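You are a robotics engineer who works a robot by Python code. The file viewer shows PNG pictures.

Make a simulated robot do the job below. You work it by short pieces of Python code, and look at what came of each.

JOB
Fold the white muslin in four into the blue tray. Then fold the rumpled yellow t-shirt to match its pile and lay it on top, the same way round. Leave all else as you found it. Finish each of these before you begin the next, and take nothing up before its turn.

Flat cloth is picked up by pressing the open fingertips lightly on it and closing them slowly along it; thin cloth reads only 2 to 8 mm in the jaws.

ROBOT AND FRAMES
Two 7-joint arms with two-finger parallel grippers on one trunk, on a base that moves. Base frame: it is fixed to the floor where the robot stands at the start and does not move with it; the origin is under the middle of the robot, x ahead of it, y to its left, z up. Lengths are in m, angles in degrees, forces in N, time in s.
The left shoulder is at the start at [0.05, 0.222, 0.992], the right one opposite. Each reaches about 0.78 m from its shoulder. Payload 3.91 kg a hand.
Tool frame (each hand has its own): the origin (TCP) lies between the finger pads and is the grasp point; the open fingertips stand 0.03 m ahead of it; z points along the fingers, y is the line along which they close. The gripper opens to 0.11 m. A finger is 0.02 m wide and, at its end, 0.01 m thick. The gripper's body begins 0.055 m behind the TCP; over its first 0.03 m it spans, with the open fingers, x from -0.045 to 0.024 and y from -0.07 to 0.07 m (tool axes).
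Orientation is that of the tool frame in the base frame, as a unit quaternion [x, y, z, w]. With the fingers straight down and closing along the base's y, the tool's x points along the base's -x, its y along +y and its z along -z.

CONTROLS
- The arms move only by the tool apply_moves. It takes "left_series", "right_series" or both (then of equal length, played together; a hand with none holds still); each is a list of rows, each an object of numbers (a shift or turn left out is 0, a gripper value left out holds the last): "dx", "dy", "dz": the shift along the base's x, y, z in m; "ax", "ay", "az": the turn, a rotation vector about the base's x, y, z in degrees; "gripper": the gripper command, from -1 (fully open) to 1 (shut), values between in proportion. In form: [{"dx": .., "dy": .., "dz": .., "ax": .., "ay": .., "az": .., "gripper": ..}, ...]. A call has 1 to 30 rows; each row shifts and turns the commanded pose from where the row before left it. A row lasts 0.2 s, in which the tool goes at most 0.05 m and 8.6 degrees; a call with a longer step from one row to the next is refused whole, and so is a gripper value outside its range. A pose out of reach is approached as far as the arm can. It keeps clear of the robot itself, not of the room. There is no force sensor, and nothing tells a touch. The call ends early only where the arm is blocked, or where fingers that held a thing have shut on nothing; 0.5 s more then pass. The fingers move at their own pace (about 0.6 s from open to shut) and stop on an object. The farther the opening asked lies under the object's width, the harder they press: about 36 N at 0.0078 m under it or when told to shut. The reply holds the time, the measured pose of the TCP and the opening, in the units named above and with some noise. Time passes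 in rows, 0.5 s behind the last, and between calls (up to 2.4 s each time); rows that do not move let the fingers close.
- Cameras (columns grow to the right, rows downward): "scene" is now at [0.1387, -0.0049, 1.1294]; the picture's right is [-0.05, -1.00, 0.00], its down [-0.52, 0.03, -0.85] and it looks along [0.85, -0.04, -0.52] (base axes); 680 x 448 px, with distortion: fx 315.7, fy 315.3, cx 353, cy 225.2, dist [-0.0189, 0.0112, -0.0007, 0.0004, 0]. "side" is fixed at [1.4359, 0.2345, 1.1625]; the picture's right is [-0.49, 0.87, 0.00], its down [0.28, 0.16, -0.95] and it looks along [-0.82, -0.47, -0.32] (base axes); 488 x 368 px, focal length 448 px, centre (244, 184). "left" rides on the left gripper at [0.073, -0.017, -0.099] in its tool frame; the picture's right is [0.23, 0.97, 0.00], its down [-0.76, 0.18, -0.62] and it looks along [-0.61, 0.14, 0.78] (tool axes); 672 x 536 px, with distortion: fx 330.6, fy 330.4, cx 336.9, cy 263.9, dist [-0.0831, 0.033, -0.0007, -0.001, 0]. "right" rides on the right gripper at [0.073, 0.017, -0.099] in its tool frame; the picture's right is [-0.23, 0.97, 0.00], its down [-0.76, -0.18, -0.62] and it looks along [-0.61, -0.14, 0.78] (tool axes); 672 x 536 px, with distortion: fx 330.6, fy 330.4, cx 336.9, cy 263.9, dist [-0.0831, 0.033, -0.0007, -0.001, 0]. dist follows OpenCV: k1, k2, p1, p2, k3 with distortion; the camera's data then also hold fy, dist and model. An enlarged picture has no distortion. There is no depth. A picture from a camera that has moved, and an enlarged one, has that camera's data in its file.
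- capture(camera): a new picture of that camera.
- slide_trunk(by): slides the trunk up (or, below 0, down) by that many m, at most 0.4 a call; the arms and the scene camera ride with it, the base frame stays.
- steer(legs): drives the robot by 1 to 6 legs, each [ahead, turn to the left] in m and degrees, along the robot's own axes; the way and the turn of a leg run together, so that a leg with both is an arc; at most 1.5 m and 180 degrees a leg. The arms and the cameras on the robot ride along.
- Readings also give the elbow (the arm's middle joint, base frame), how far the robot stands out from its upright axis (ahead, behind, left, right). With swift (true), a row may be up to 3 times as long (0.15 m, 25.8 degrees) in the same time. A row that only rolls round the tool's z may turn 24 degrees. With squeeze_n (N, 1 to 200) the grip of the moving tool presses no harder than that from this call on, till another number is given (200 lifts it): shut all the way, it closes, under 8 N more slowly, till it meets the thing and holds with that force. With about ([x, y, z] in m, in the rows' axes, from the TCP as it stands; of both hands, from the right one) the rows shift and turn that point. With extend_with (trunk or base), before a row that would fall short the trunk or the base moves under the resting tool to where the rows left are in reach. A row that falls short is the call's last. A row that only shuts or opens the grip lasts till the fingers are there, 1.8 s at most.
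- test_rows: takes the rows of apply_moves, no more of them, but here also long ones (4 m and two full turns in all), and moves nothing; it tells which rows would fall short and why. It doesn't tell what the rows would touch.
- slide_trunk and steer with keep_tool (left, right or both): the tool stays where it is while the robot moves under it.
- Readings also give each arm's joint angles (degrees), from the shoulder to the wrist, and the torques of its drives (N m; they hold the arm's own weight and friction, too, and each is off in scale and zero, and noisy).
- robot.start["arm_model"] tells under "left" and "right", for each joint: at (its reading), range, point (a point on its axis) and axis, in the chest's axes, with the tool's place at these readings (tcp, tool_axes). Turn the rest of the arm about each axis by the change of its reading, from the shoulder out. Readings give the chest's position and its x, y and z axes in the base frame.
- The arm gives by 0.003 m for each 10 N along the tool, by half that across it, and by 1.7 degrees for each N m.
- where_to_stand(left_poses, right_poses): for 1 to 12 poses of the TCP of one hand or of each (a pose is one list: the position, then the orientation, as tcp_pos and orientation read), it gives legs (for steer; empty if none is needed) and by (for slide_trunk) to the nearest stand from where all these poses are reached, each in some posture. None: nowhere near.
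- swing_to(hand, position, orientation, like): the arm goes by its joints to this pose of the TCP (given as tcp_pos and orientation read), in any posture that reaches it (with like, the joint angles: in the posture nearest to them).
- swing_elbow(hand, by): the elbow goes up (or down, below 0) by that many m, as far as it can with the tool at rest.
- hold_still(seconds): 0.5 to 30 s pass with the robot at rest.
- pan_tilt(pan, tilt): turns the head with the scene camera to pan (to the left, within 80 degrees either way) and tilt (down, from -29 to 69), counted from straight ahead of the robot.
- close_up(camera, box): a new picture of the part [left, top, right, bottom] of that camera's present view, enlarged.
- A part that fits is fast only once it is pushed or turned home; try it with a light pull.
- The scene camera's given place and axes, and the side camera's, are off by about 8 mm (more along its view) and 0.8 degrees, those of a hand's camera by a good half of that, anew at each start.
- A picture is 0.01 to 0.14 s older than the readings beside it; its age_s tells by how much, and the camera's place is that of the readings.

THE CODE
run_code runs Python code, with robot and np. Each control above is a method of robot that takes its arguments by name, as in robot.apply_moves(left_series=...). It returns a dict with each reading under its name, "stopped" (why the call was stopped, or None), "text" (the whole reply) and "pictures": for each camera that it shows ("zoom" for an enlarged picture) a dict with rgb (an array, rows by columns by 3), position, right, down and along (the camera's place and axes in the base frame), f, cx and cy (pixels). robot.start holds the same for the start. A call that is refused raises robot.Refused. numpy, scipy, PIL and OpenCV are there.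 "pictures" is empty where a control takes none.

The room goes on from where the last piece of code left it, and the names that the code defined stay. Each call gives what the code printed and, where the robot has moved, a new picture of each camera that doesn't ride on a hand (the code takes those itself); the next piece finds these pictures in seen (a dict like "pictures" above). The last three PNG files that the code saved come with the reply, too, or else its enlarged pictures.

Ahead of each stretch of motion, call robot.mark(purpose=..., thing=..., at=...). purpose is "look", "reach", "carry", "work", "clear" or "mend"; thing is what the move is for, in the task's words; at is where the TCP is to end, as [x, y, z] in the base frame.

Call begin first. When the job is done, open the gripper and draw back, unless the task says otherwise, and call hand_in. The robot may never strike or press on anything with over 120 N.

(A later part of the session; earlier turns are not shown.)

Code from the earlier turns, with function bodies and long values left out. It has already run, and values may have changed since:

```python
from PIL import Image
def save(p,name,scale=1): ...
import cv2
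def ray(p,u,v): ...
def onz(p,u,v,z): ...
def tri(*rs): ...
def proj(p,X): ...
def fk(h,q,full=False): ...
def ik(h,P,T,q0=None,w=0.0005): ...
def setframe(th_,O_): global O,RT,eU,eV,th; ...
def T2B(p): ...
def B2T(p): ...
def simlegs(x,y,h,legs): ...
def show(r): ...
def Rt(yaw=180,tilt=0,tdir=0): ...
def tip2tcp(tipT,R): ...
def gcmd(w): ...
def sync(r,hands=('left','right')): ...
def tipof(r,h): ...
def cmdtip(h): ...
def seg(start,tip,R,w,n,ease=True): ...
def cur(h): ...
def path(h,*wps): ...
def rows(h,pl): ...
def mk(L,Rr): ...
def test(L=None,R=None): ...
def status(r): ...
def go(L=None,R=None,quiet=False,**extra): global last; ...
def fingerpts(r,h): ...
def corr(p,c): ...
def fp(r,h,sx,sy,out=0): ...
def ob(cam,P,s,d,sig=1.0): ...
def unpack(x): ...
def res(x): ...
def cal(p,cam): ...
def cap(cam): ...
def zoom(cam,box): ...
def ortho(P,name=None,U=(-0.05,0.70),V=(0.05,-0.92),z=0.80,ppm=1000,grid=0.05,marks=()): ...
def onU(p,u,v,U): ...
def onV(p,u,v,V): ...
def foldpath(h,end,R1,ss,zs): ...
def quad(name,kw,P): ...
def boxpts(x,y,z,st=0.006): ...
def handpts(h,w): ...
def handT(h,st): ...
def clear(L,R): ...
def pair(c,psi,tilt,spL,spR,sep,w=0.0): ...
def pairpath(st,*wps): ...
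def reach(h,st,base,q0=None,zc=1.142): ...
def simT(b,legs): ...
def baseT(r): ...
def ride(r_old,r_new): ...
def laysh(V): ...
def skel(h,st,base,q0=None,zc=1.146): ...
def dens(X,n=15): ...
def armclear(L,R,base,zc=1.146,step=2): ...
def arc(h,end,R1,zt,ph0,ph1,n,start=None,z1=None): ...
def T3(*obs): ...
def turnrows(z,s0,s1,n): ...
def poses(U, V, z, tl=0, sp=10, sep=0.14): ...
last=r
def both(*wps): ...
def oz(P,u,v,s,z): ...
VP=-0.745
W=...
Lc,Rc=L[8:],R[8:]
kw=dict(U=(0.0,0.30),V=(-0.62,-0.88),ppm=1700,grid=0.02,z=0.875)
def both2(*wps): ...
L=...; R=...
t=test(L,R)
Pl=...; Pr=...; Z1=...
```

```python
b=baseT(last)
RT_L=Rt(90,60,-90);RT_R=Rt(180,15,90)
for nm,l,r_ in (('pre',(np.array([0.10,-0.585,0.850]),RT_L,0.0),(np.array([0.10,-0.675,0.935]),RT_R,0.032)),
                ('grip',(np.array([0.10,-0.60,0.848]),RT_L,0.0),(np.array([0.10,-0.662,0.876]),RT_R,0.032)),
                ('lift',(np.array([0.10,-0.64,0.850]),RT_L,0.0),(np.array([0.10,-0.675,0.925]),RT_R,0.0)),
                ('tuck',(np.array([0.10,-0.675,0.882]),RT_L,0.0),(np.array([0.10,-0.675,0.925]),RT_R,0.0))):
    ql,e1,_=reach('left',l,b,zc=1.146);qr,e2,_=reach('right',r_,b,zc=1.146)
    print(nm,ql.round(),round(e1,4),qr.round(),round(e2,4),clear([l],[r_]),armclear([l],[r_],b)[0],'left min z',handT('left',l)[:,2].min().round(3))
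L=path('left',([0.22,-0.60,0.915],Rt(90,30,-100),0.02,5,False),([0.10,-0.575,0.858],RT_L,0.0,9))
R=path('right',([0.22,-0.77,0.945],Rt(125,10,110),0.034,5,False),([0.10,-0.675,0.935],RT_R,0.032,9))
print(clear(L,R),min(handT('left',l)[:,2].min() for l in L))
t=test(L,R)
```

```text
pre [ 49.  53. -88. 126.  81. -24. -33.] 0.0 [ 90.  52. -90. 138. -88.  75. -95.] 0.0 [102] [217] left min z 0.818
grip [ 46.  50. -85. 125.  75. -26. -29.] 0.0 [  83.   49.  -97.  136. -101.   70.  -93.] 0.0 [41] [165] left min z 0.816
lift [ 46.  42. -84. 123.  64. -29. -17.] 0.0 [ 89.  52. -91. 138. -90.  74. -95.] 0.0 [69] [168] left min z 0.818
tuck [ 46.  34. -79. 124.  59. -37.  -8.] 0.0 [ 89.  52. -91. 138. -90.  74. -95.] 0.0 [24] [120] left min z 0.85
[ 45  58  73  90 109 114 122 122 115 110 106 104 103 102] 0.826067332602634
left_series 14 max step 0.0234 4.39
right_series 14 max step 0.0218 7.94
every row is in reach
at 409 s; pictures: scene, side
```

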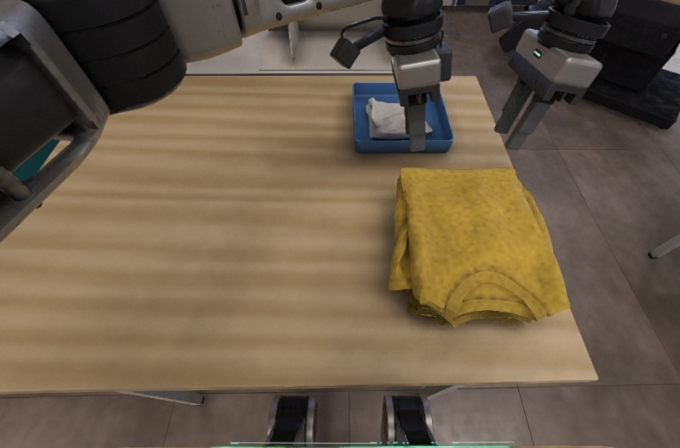

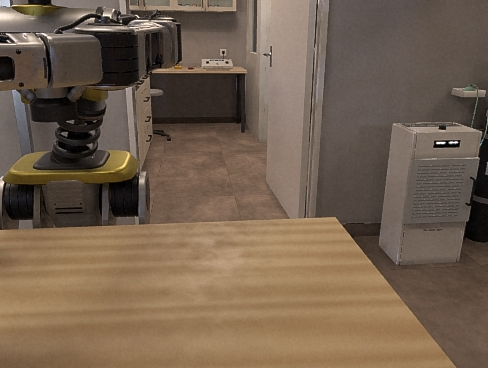

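```python
robot.mark(purpose="mend",thing="yellow t-shirt, tuck the side flap",at=[float(x) for x in tip2tcp(np.array([0.10,-0.675,0.88]),RT_L)])
r=go(L,R)
Pl=cap('left'); save(Pl,'l0.png',1.5)
Pr=cap('right'); save(Pr,'r0.png',1.5)
Z1=zoom('scene',[350,170,520,340]); save(Z1,'z1.png',1.6)
```

```text
t 412.6 stopped None
left tip [ 0.1008 -0.5745  0.8578] err [ 0.8  0.5 -0.2] ang 0.61 gap 0.0 q [50.5, 56.8, -88.5, 128.5, 83.8, -23.1, -36.0] tau [5.34, 2.04, 3.81, 3.94, 0.54, 0.72, 0.13]
right tip [ 0.1001 -0.6745  0.9348] err [ 0.1  0.5 -0.2] ang 0.25 gap 0.0314 q [90.7, 51.2, -90.6, 138.7, -88.9, 74.5, -93.8] tau [8.54, 0.2, 4.51, -0.35, 0.08, -0.35, 0.07]
at 413 s; pictures: scene, side, l0.png, r0.png, z1.png
```

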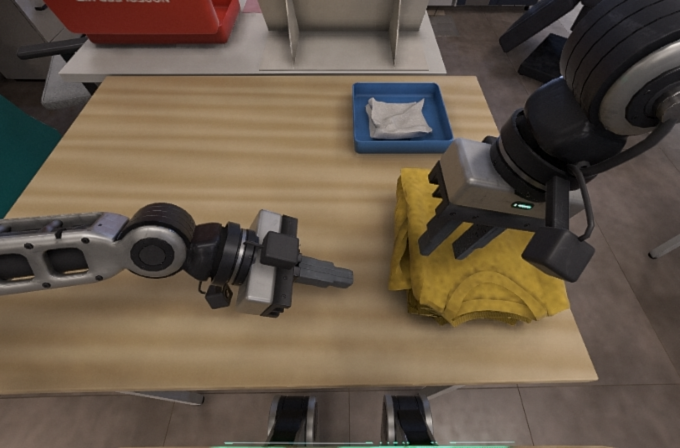

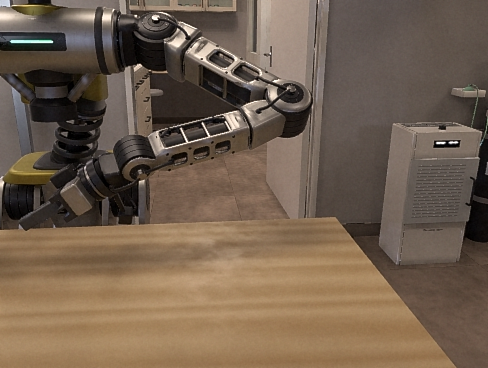

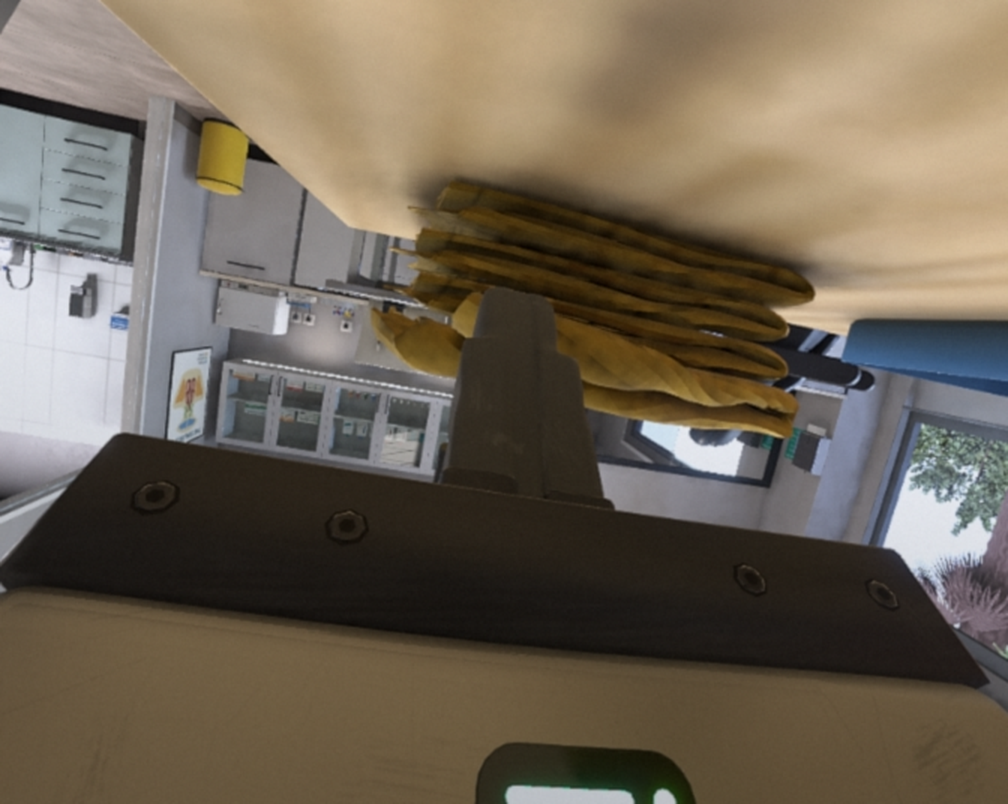

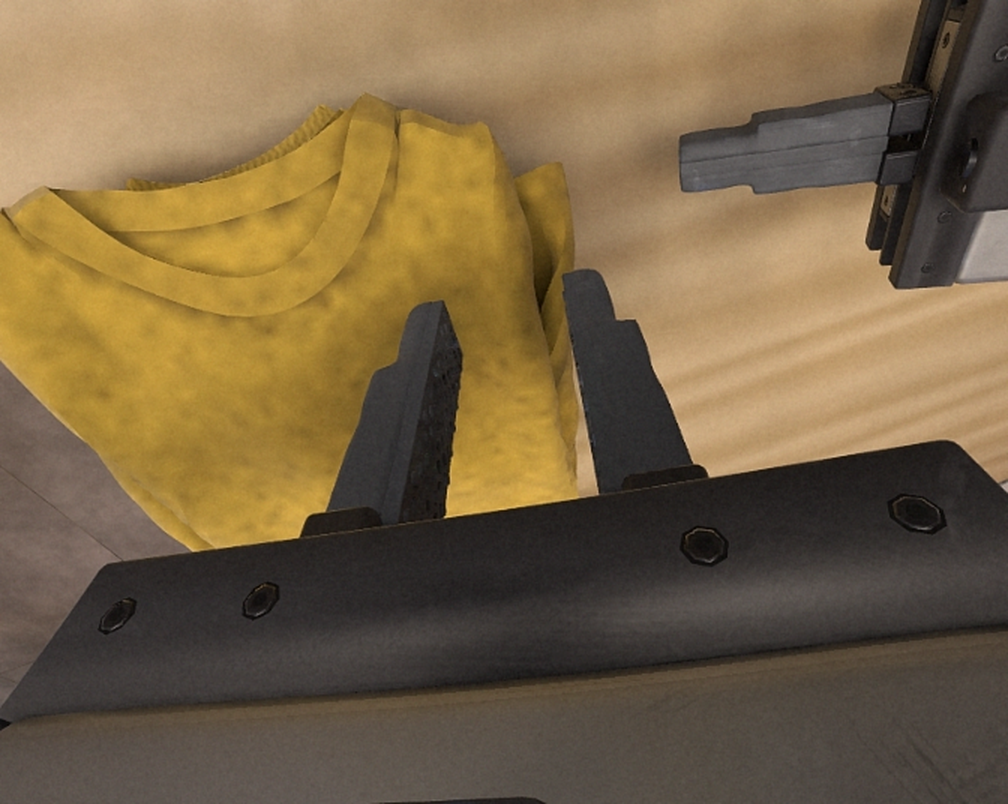

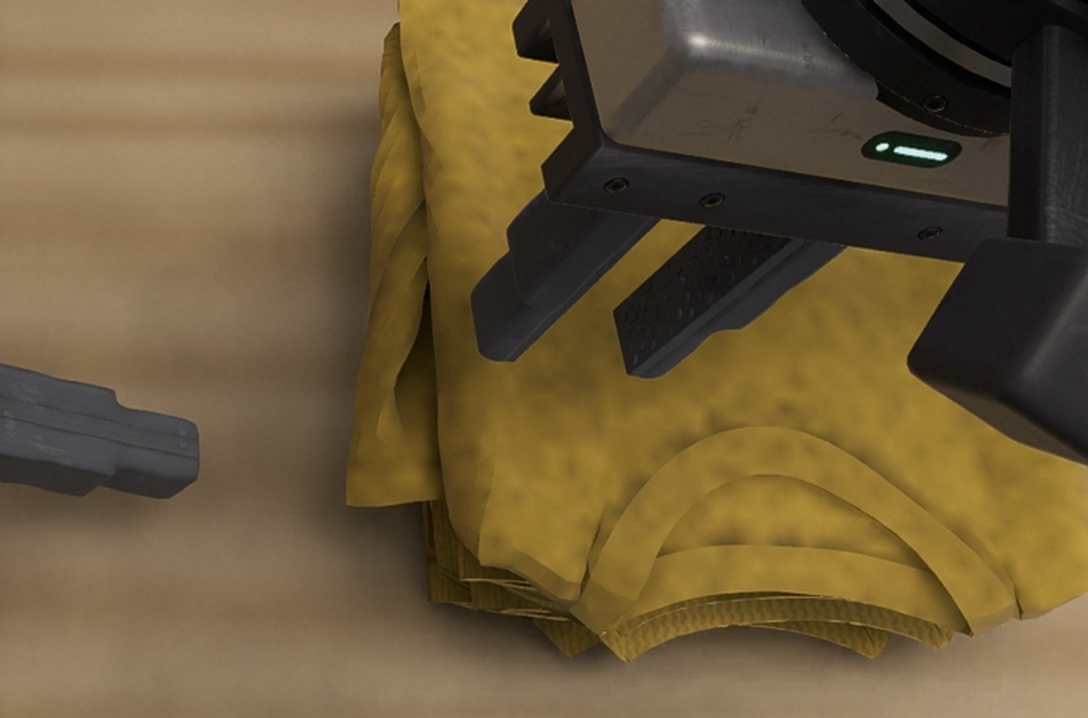

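```python
def sideview(P,V,U=(0.02,0.29),Z=(0.79,0.95),ppm=4200,grid=0.01):
    us=np.arange(U[1],U[0],-1/ppm);zs=np.arange(Z[1],Z[0],-1/ppm)
    UU,ZZ=np.meshgrid(us,zs)
    X=T2B(np.stack([UU.ravel(),np.full(UU.size,V),ZZ.ravel()],1))
    uv=proj(P,X).astype(np.float32)
    im=cv2.remap(np.ascontiguousarray(P['rgb']).astype(np.uint8),uv[:,0].reshape(UU.shape),uv[:,1].reshape(UU.shape),cv2.INTER_CUBIC)
    im=(255*(im/255.)**0.65).astype(np.uint8);ov=im.copy()
    for z in np.arange(Z[0]+grid,Z[1],grid):
        y=int((Z[1]-z)*ppm);cv2.line(ov,(0,y),(im.shape[1],y),(0,255,255),1)
    for u in np.arange(U[0]+0.02,U[1],0.02):
        x=int((U[1]-u)*ppm);cv2.line(ov,(x,0),(x,im.shape[0]),(0,255,255),1)
    im=cv2.addWeighted(im,0.8,ov,0.2,0)
    for z in np.arange(Z[0]+grid,Z[1],grid): cv2.putText(im,'%.2f'%z,(2,int((Z[1]-z)*ppm)-2),0,0.4,(255,0,0),1,cv2.LINE_AA)
    for u in np.arange(U[0]+0.02,U[1],0.02): cv2.putText(im,'%.2f'%u,(int((U[1]-u)*ppm)+2,12),0,0.4,(255,0,0),1,cv2.LINE_AA)
    return im
Zl=zoom('left',[230,90,560,330])
Image.fromarray(sideview(Zl,-0.652)).save('q.png')
print(B2T(Zl['position']))
print('flap corner',T3((Z1,347,505,1.6),(Pr,562,162,1.5)))
print('shoulder corner',T3((Z1,480,565,1.6),(Pr,487,122,1.5)))
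print('collar tip',T3((Z1,605,632,1.6),(Pr,365,94,1.5)))
print('collar apex',T3((Z1,765,428,1.6),(Pr,255,316,1.5)))
kw=dict(U=(0.02,0.24),V=(-0.59,-0.75),ppm=3000,grid=0.01,z=0.878)
Image.fromarray(np.hstack([ortho(Z1,None,**kw),ortho(Pr,None,**kw)])).save('o0.png')
```

```text
[ 0.0819 -0.4294  0.8598]
flap corner (array([ 0.0867, -0.6254,  0.8508]), array([0.0012, 0.0012]))
shoulder corner (array([ 0.059 , -0.6576,  0.8769]), array([0., 0.]))
collar tip (array([ 0.042 , -0.6925,  0.8678]), array([0.0003, 0.0003]))
collar apex (array([ 0.1113, -0.7665,  0.8454]), array([0.0036, 0.0036]))
at 413 s; pictures: q.png, o0.png
```

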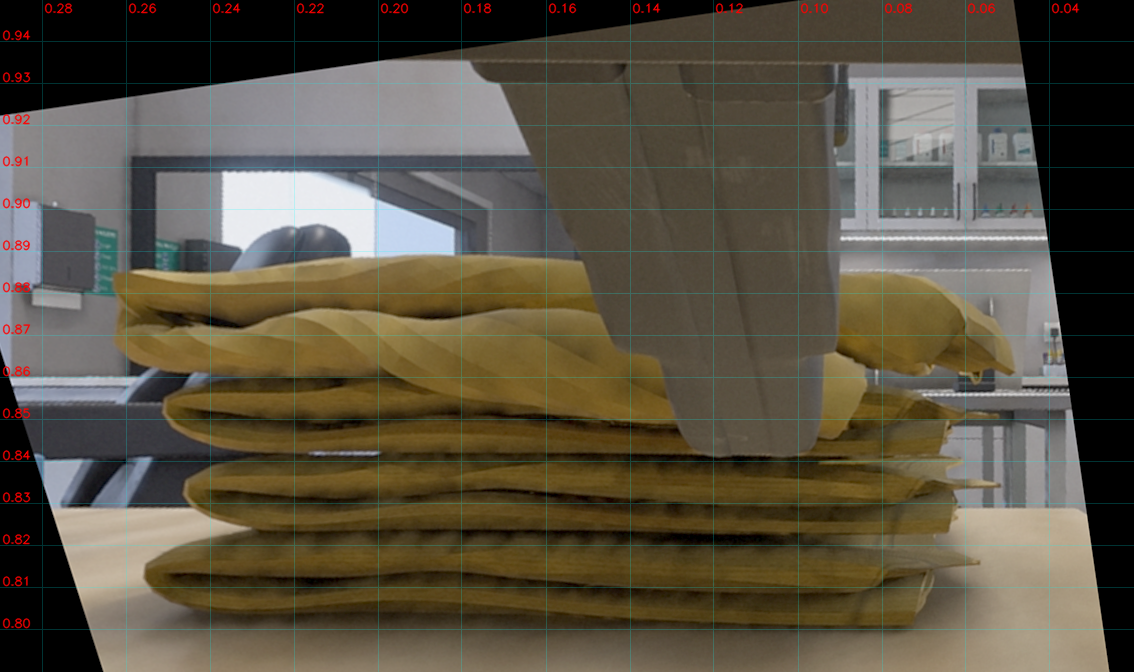

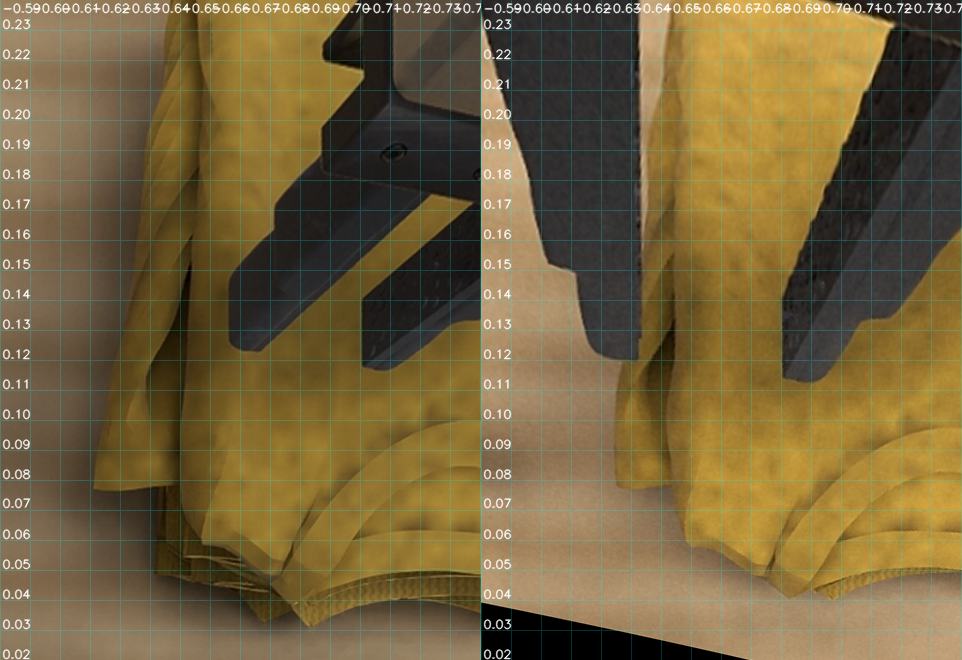

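```python
RR=Rt(180,11,90)
R=path('right',([0.080,-0.662,0.905],RR,0.032,2,False),([0.080,-0.660,0.8695],None,None,3),([0.080,-0.666,0.8695],None,0.0,7,False),(None,None,None,1))
R2=seg(R[-1],[0.082,-0.670,0.898],Rt(180,15,90),None,3,False)
print(clear(None,R+R2))
t=test(None,R+R2)
if 'every row' in t['text']:
    r=go(None,R)
    if r['right_finger_gap']>0.001: r=go(None,R2)
    Zl=zoom('left',[230,90,560,330]);Image.fromarray(sideview(Zl,-0.652)).save('q.png')
    Pr=cap('right'); save(Pr,'r0.png',1.3)
    Z1=zoom('scene',[350,170,580,350]); save(Z1,'z1.png',1.6)
```

```text
[86 71 64 57 54 57 60 63 66 69 72 75 75 78 82 86]
right_series 16 max step 0.0194 2.0
every row is in reach
t 421.3 stopped None
left tip [ 0.1009 -0.5744  0.8579] err [ 0.9  0.6 -0.1] ang 0.45 gap 0.0 q [50.4, 56.7, -88.1, 128.5, 83.8, -23.5, -35.9] tau [4.89, 2.57, 3.89, 4.13, 0.45, 0.84, 0.12]
right tip [ 0.0809 -0.6646  0.8699] err [0.9 1.4 0.4] ang 0.12 gap 0.0048 q [84.8, 44.4, -100.5, 139.2, -104.3, 72.7, -85.0] tau [8.16, 0.25, 3.26, 0.68, -0.04, 0.11, 0.11]
t 422.8 stopped None
left tip [ 0.1011 -0.5744  0.8579] err [ 1.1  0.6 -0.1] ang 0.45 gap 0.0 q [50.4, 56.8, -88.1, 128.5, 83.8, -23.5, -35.8] tau [4.91, 2.2, 3.6, 4.07, 0.34, 0.83, 0.22]
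right tip [ 0.0823 -0.6686  0.898 ] err [ 0.3  1.4 -0. ] ang 0.26 gap 0.0045 q [87.1, 49.6, -96.5, 141.4, -98.6, 71.2, -88.7] tau [8.76, -0.53, 4.27, 0.45, -0.01, -0.24, 0.15]
at 426 s; pictures: scene, side, q.png, r0.png, z1.png
```

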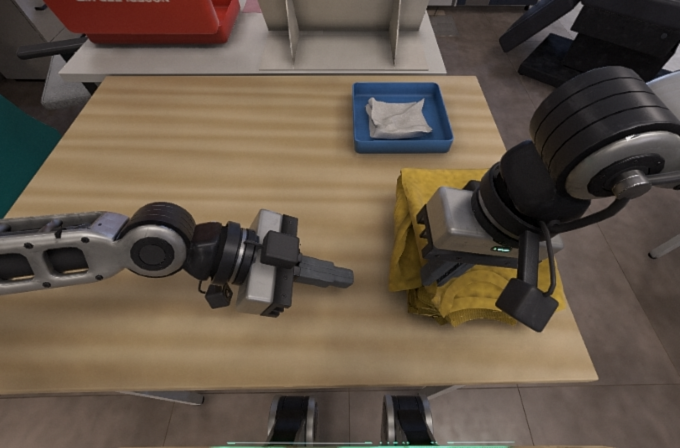

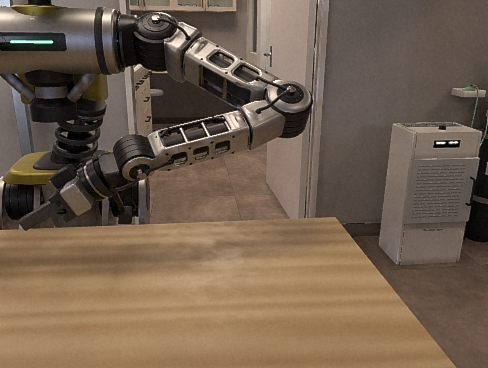

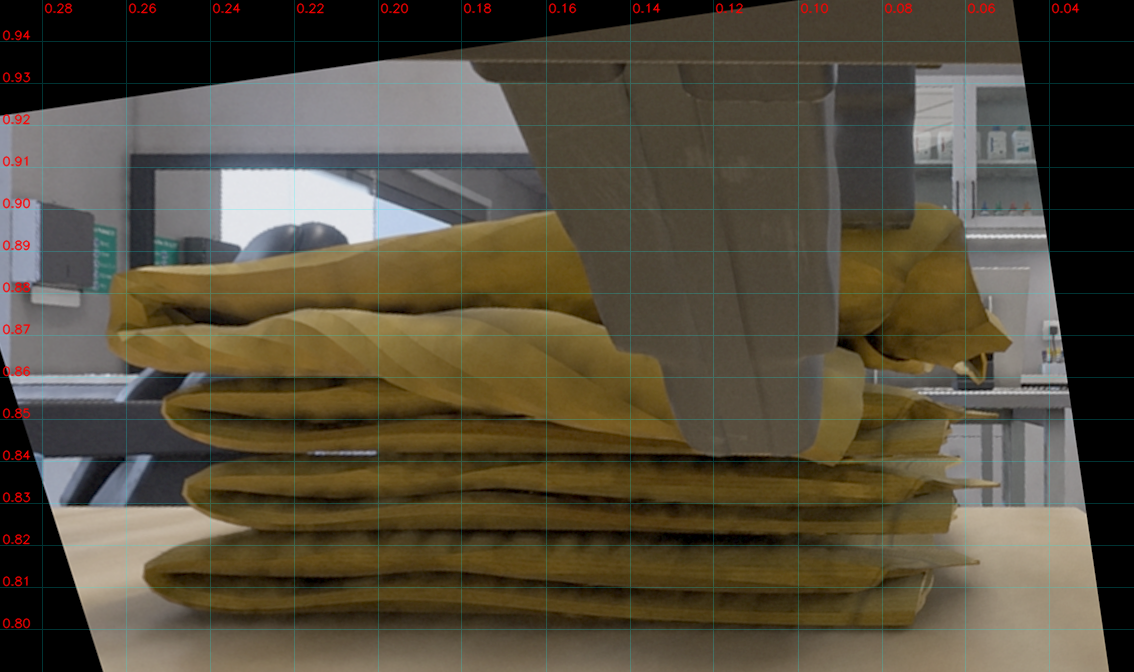

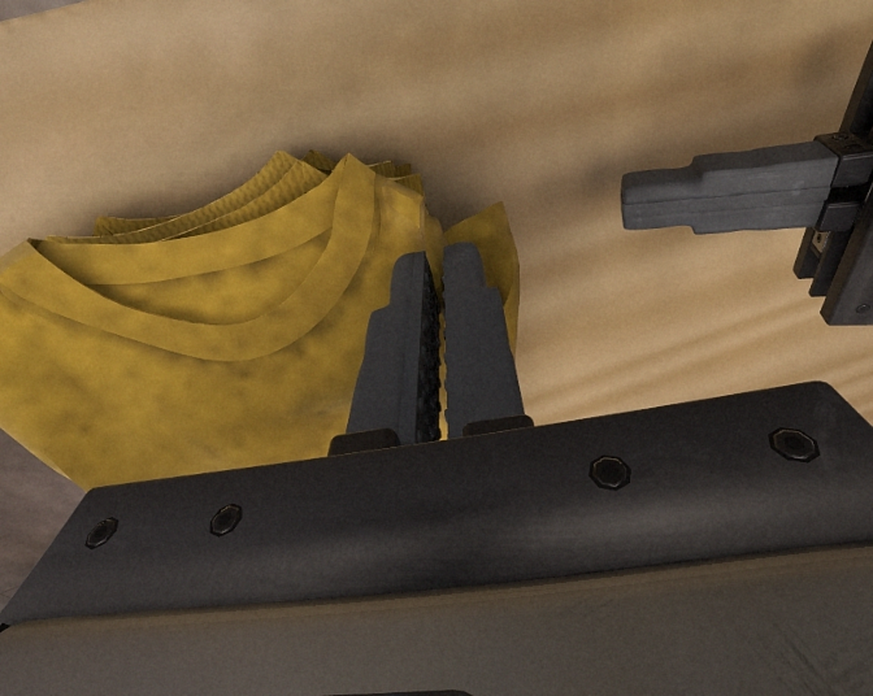

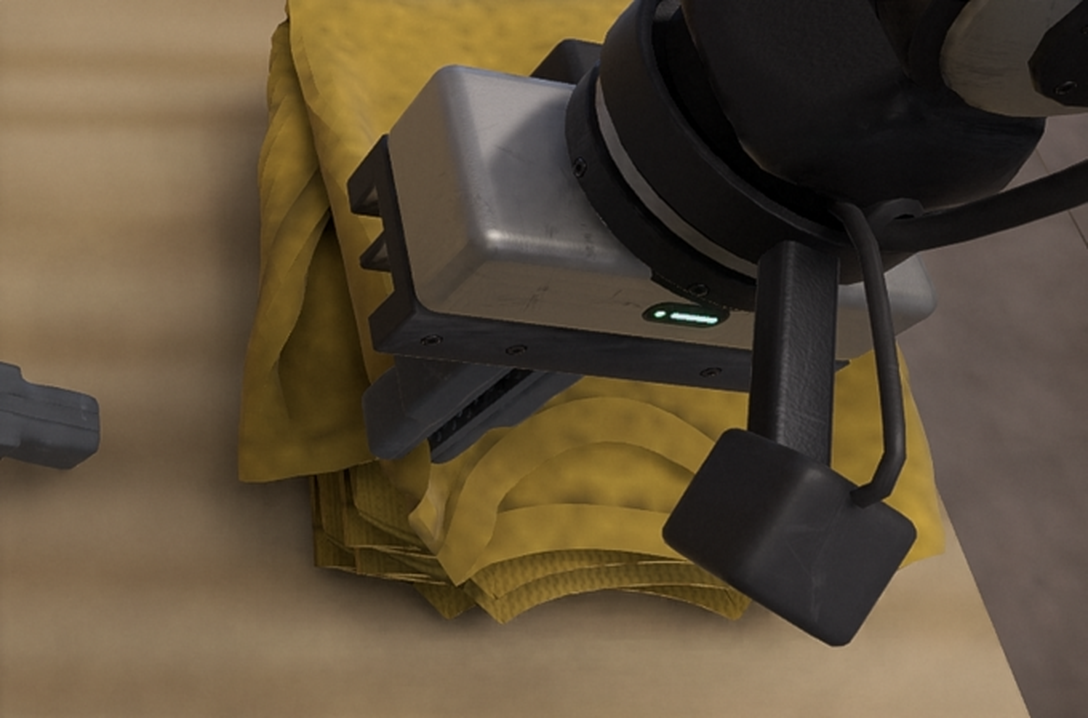

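```python
UB=0.103
L=path('left',([UB,-0.606,0.821],Rt(90,48,-90),None,4,False),([UB,-0.638,0.819],None,None,2,False),([UB,-0.640,0.845],Rt(90,54,-90),None,3,False),([UB,-0.646,0.866],Rt(90,60,-90),None,2,False))
R=path('right',([0.085,-0.680,0.932],Rt(180,18,110),None,5),(None,None,None,6))
L2=seg(L[-1],[UB,-0.660,0.880],Rt(90,63,-90),None,2,False);L2+=seg(L2[-1],[UB,-0.678,0.878],None,None,2,False)
R2=[R[-1]]*4
print(clear(L+L2,R+R2),[round(handT('left',l)[:,2].min(),3) for l in L])
t=test(L+L2,R+R2)
if 'every row' in t['text']:
    r=go(L,R)
    Zl=zoom('left',[150,60,640,380]);Image.fromarray(sideview(Zl,-0.652)).save('q.png')
    Pr=cap('right'); save(Pr,'r0.png',1.3)
    Z1=zoom('scene',[340,190,500,330]); save(Z1,'z1.png',1.6)
```

```text
[ 87  94 104  97  84  69  69  70  72  69  61  52  42  38  35] [np.float64(0.825), np.float64(0.824), np.float64(0.822), np.float64(0.814), np.float64(0.813), np.float64(0.812), np.float64(0.82), np.float64(0.826), np.float64(0.829), np.float64(0.832), np.float64(0.834)]
left_series 15 max step 0.016 3.0
right_series 15 max step 0.0091 1.64
every row is in reach
t 432.0 stopped None
left tip [ 0.1037 -0.6455  0.8664] err [0.7 0.5 0.4] ang 0.41 gap 0.0 q [50.1, 41.8, -86.1, 125.4, 62.6, -28.8, -11.7] tau [5.29, 1.38, 4.18, 4.39, 0.44, 1.19, 0.08]
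right tip [ 0.0857 -0.6794  0.9316] err [ 0.7  0.6 -0.4] ang 0.39 gap 0.0045 q [90.3, 53.3, -91.5, 137.3, -82.4, 73.4, -98.4] tau [8.87, -0.3, 4.46, 0.07, 0.13, -0.29, 0.11]
at 432 s; pictures: scene, side, q.png, r0.png, z1.png
```

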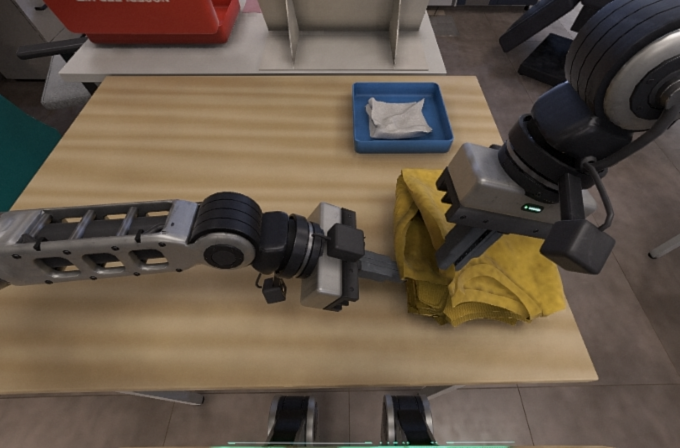

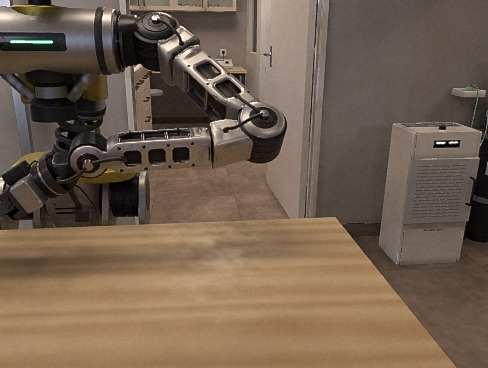

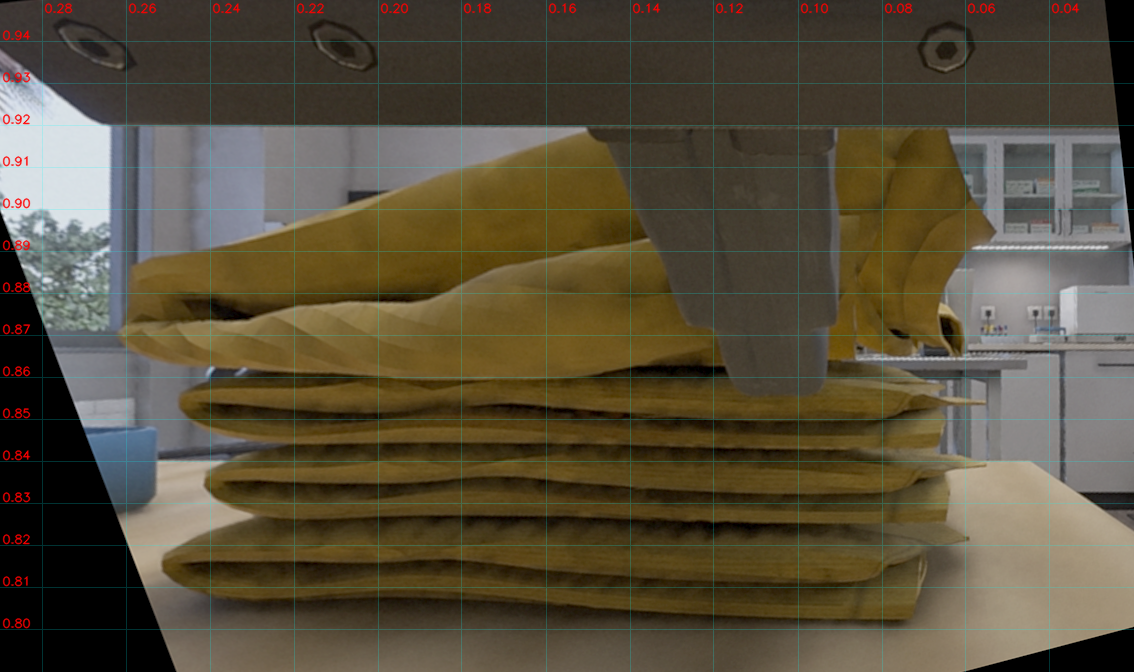

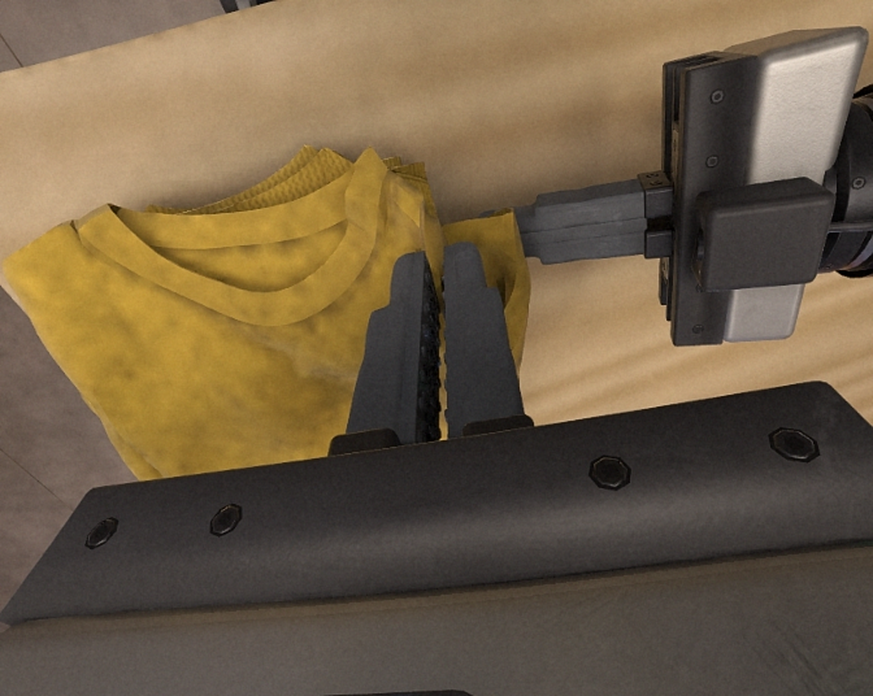

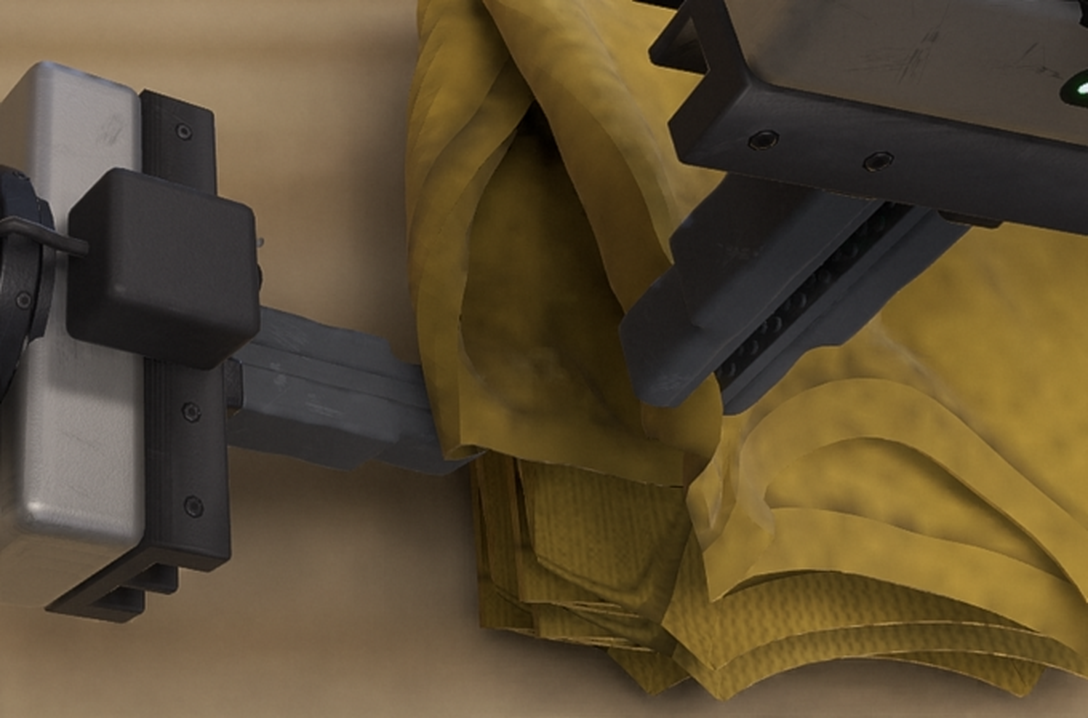

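```python
UB=0.104
L=path('left',([UB,-0.652,0.884],Rt(90,63,-90),None,2,False),([UB,-0.668,0.888],None,None,2,False),([UB,-0.686,0.879],None,None,2,False),([UB,-0.684,0.872],None,None,1,False))
print(clear(L,None),armclear(L,[cur('right')]*len(L),b)[0])
t=test(L,None)
if 'every row' in t['text']:
    r=go(L,None)
    Zl=zoom('left',[150,60,640,380]);Image.fromarray(sideview(Zl,-0.66)).save('q.png')
    Pr=cap('right'); save(Pr,'r0.png',1.3)
    Z1=zoom('scene',[360,190,520,330]); save(Z1,'z1.png',1.6)
```

```text
[52 43 37 31 31 31 38] [156, 143, 131, 135]
left_series 7 max step 0.0101 1.5
every row is in reach
t 433.9 stopped None
left tip [ 0.1049 -0.685   0.8745] err [ 0.9 -1.   2.5] ang 0.58 gap 0.0 q [48.4, 34.6, -84.6, 121.5, 59.1, -28.2, -9.1] tau [4.4, 1.49, 2.8, 2.91, 0.27, -0.07, 0.06]
right tip [ 0.0857 -0.6794  0.9317] err [ 0.7  0.6 -0.3] ang 0.39 gap 0.0045 q [90.3, 53.3, -91.5, 137.3, -82.5, 73.4, -98.4] tau [8.44, -0.3, 4.51, 0.23, 0.12, -0.31, 0.14]
at 434 s; pictures: scene, side, q.png, r0.png, z1.png
```

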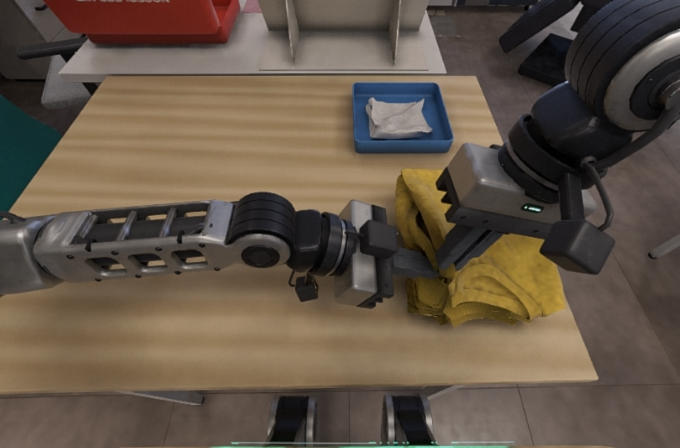

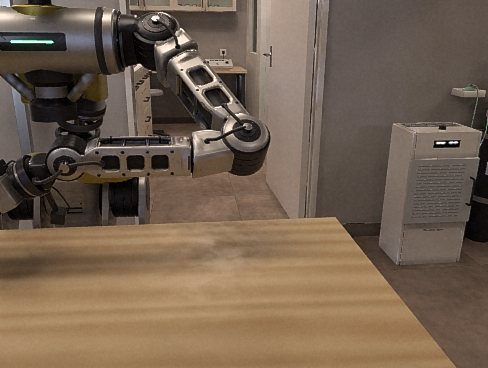

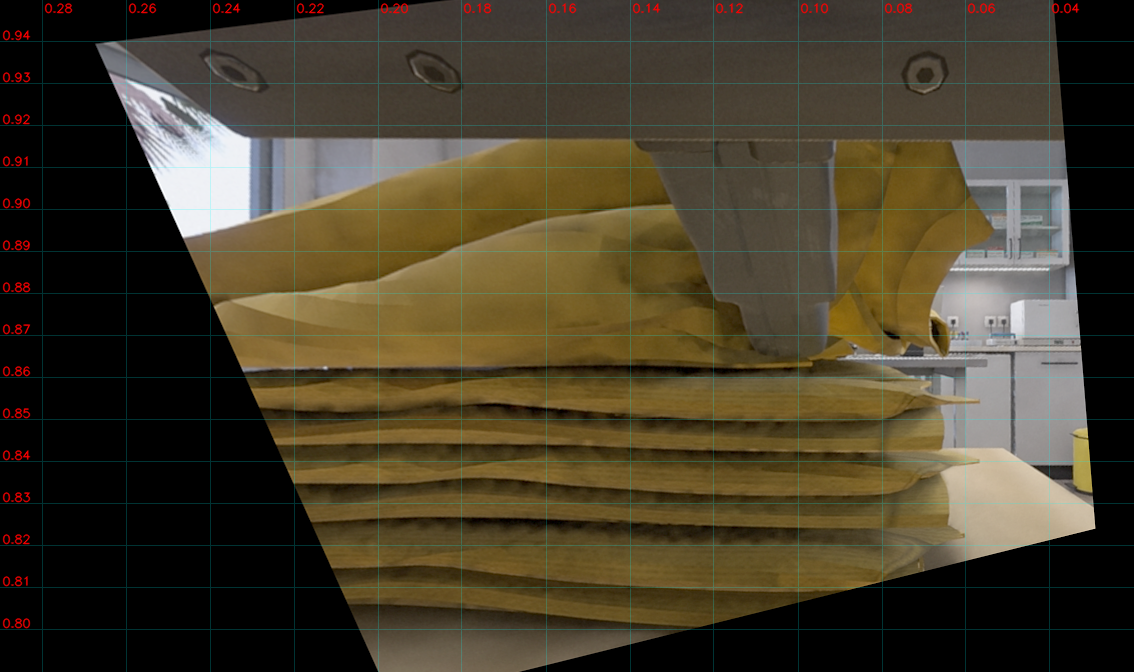

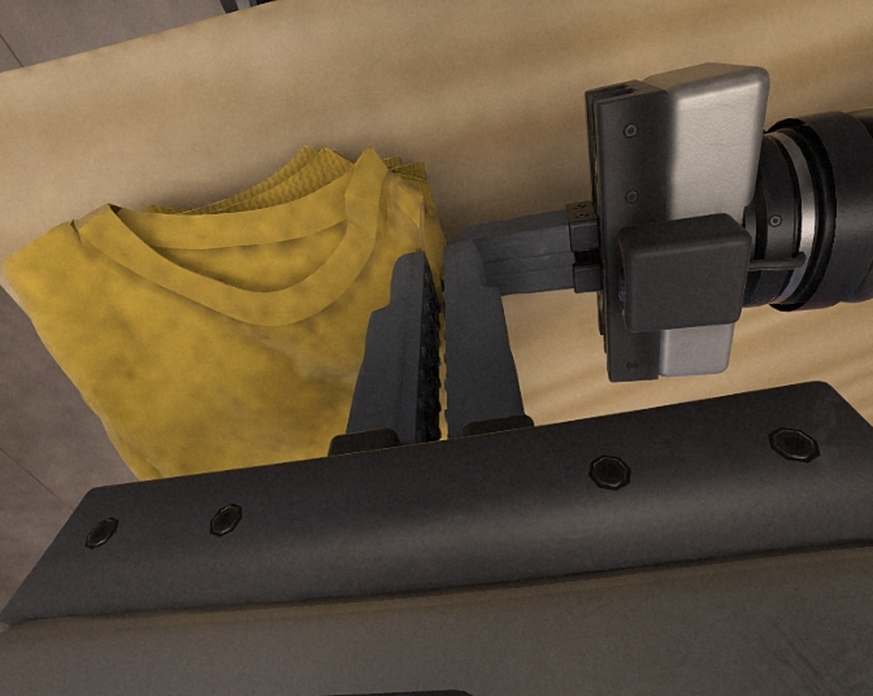

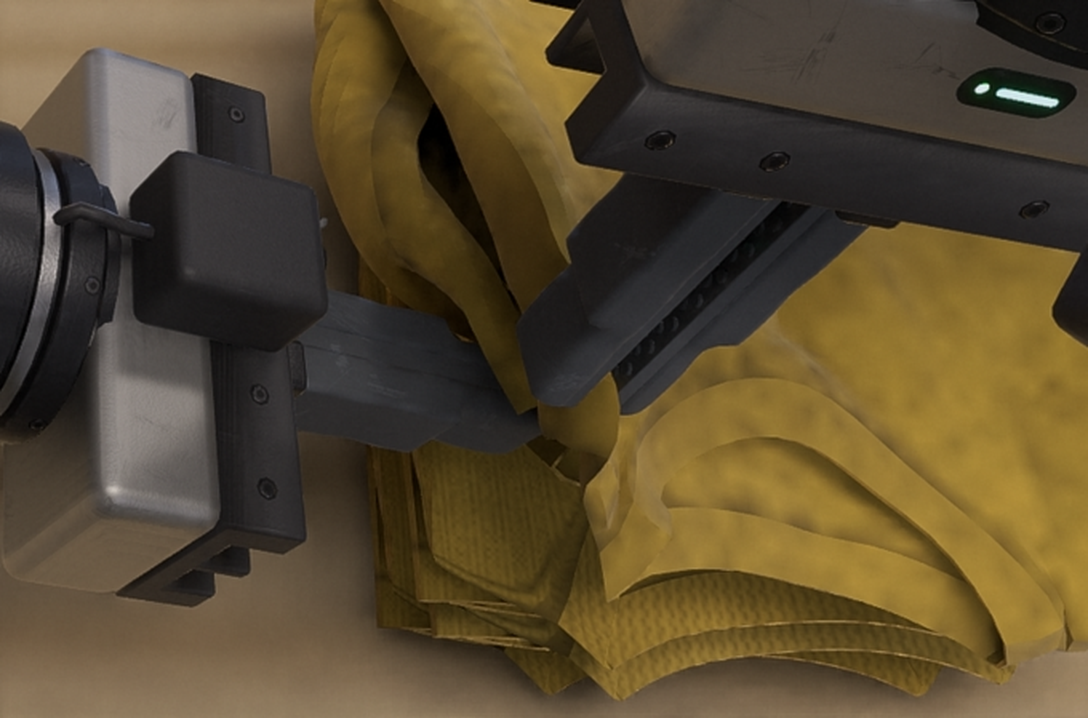

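```python
L=path('left',([0.108,-0.672,0.884],None,None,1,False),([0.120,-0.658,0.898],None,None,2,False),([0.122,-0.674,0.896],None,None,2,False),([0.122,-0.688,0.886],None,None,2,False),([0.122,-0.689,0.8755],None,None,2,False))
print(clear(L,None),armclear(L,[cur('right')]*len(L),b)[0])
t=test(L,None)
if 'every row' in t['text'] and clear(L,None).min()>12:
    r=go(L,None)
    Zl=zoom('left',[150,60,640,380]);Image.fromarray(sideview(Zl,-0.66)).save('q.png')
    Z1=zoom('scene',[360,190,520,330]); save(Z1,'z1.png',1.6)
```

```text
[33 31 31 28 24 25 26 30 34] [135, 140, 129, 125, 131]
left_series 9 max step 0.0174 0.0
every row is in reach
t 436.1 stopped None
left tip [ 0.1228 -0.6889  0.8761] err [0.8 0.1 0.6] ang 0.35 gap 0.0 q [51.4, 33.4, -85.1, 118.3, 64.5, -27.6, -12.1] tau [6.04, 0.83, 3.88, 3.58, 0.48, 0.69, 0.07]
right tip [ 0.0856 -0.6792  0.9319] err [ 0.6  0.8 -0.1] ang 0.39 gap 0.0045 q [90.4, 53.3, -91.5, 137.3, -82.4, 73.4, -98.3] tau [8.48, -0.03, 4.48, -0.01, 0.11, -0.31, 0.1]
at 436 s; pictures: scene, side, q.png, z1.png
```

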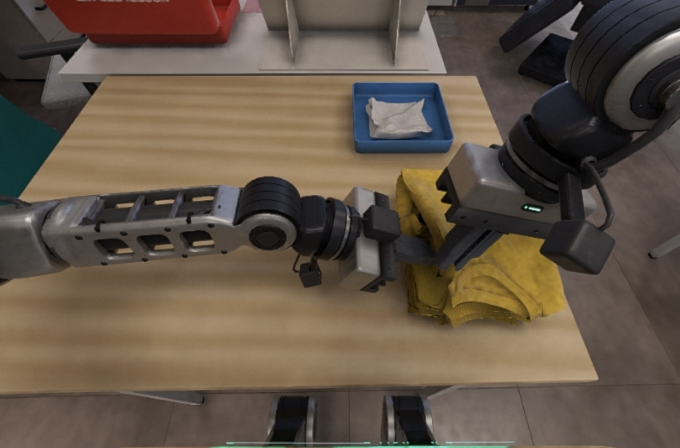

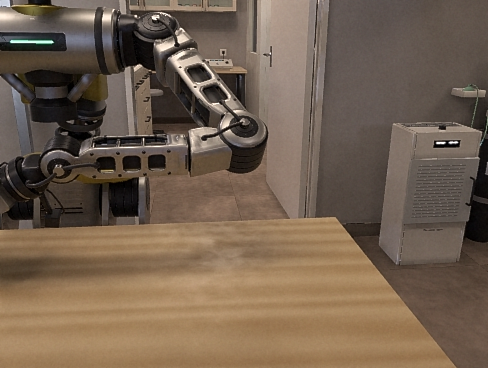

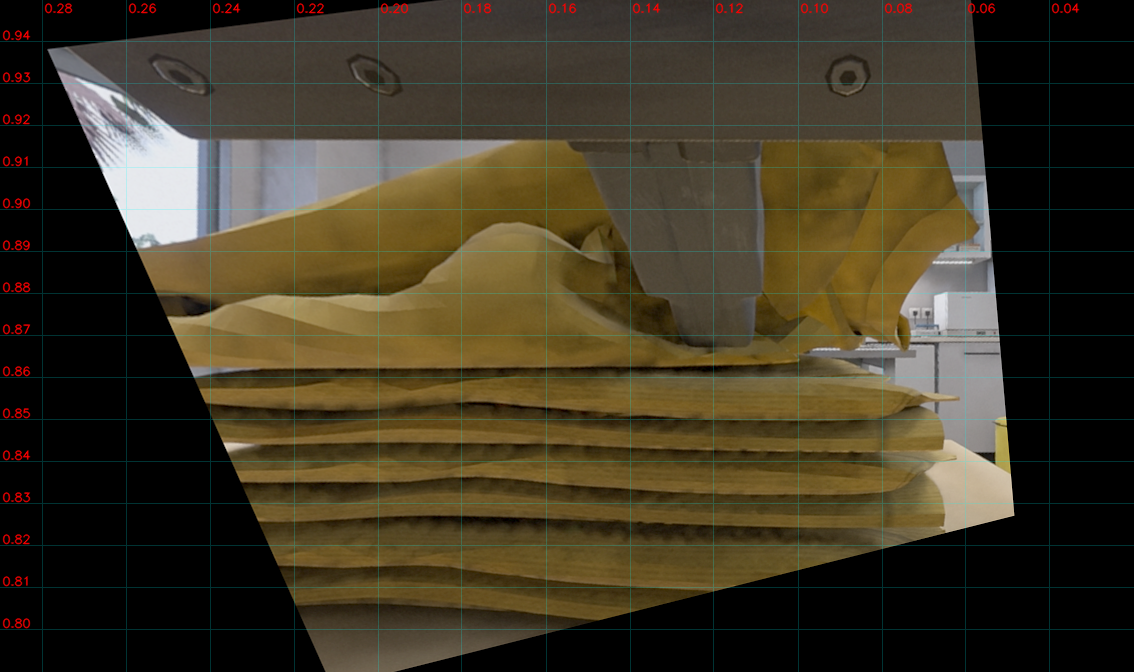

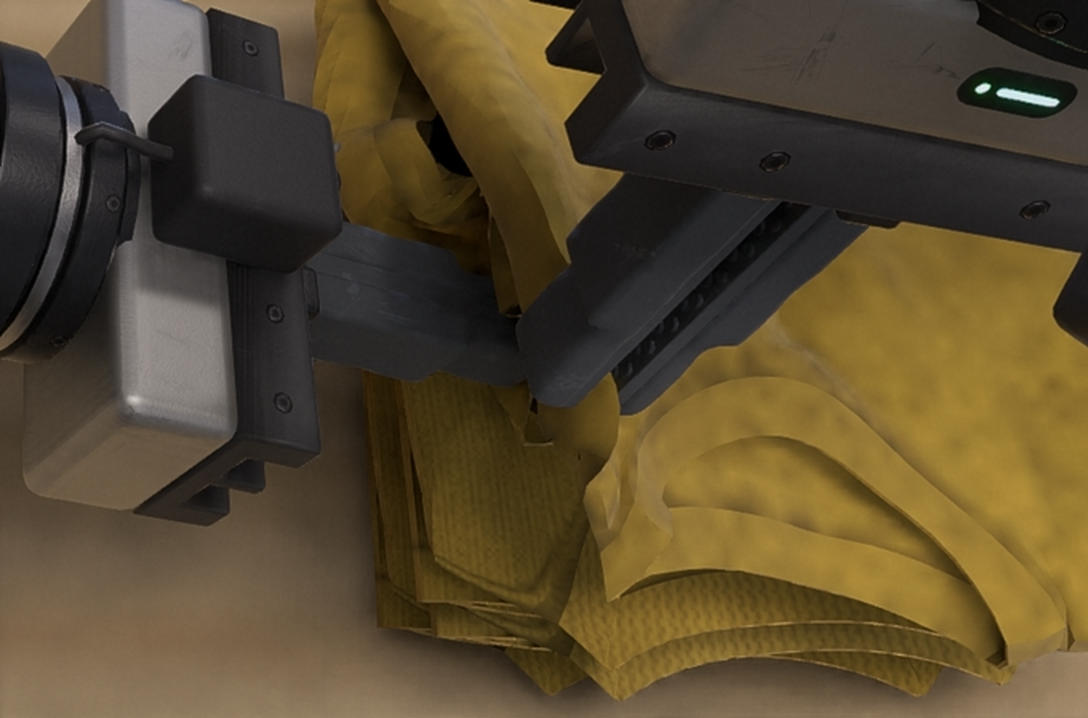

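```python
R=path('right',([0.083,-0.666,0.922],Rt(180,18,105),None,2,False),([0.081,-0.660,0.908],None,None,2,False))
L=path('left',(None,None,None,2),([0.124,-0.684,0.881],Rt(90,66,-90),None,2,False))
print(clear(L,R),armclear(L,R,b,step=1)[0],[round(handT('left',l)[:,2].min(),3) for l in L])
t=test(L,R)
if 'every row' in t['text'] and clear(L,R).min()>8:
    r=go(L,R)
    Zl=zoom('left',[150,60,640,380]);Image.fromarray(sideview(Zl,-0.66)).save('q.png')
    Z1=zoom('scene',[360,170,540,330]); save(Z1,'z1.png',1.6)
```

```text
[28 22 18 17] [124, 117, 112, 107] [np.float64(0.836), np.float64(0.836), np.float64(0.834), np.float64(0.833)]
left_series 4 max step 0.0036 1.5
right_series 4 max step 0.0086 0.78
every row is in reach
t 437.5 stopped None
left tip [ 0.1249 -0.6835  0.8808] err [ 0.9  0.5 -0.2] ang 0.17 gap 0.0 q [51.8, 35.3, -86.0, 118.2, 69.2, -23.5, -16.8] tau [6.31, 0.62, 4.61, 4.45, 0.27, 1.03, 0.17]
right tip [ 0.0809 -0.6591  0.9078] err [-0.1  0.9 -0.2] ang 0.34 gap 0.0045 q [87.7, 49.3, -95.1, 138.2, -90.6, 69.3, -93.4] tau [9.0, 0.25, 4.56, 0.76, 0.15, -0.33, 0.08]
at 438 s; pictures: scene, side, q.png, z1.png
```

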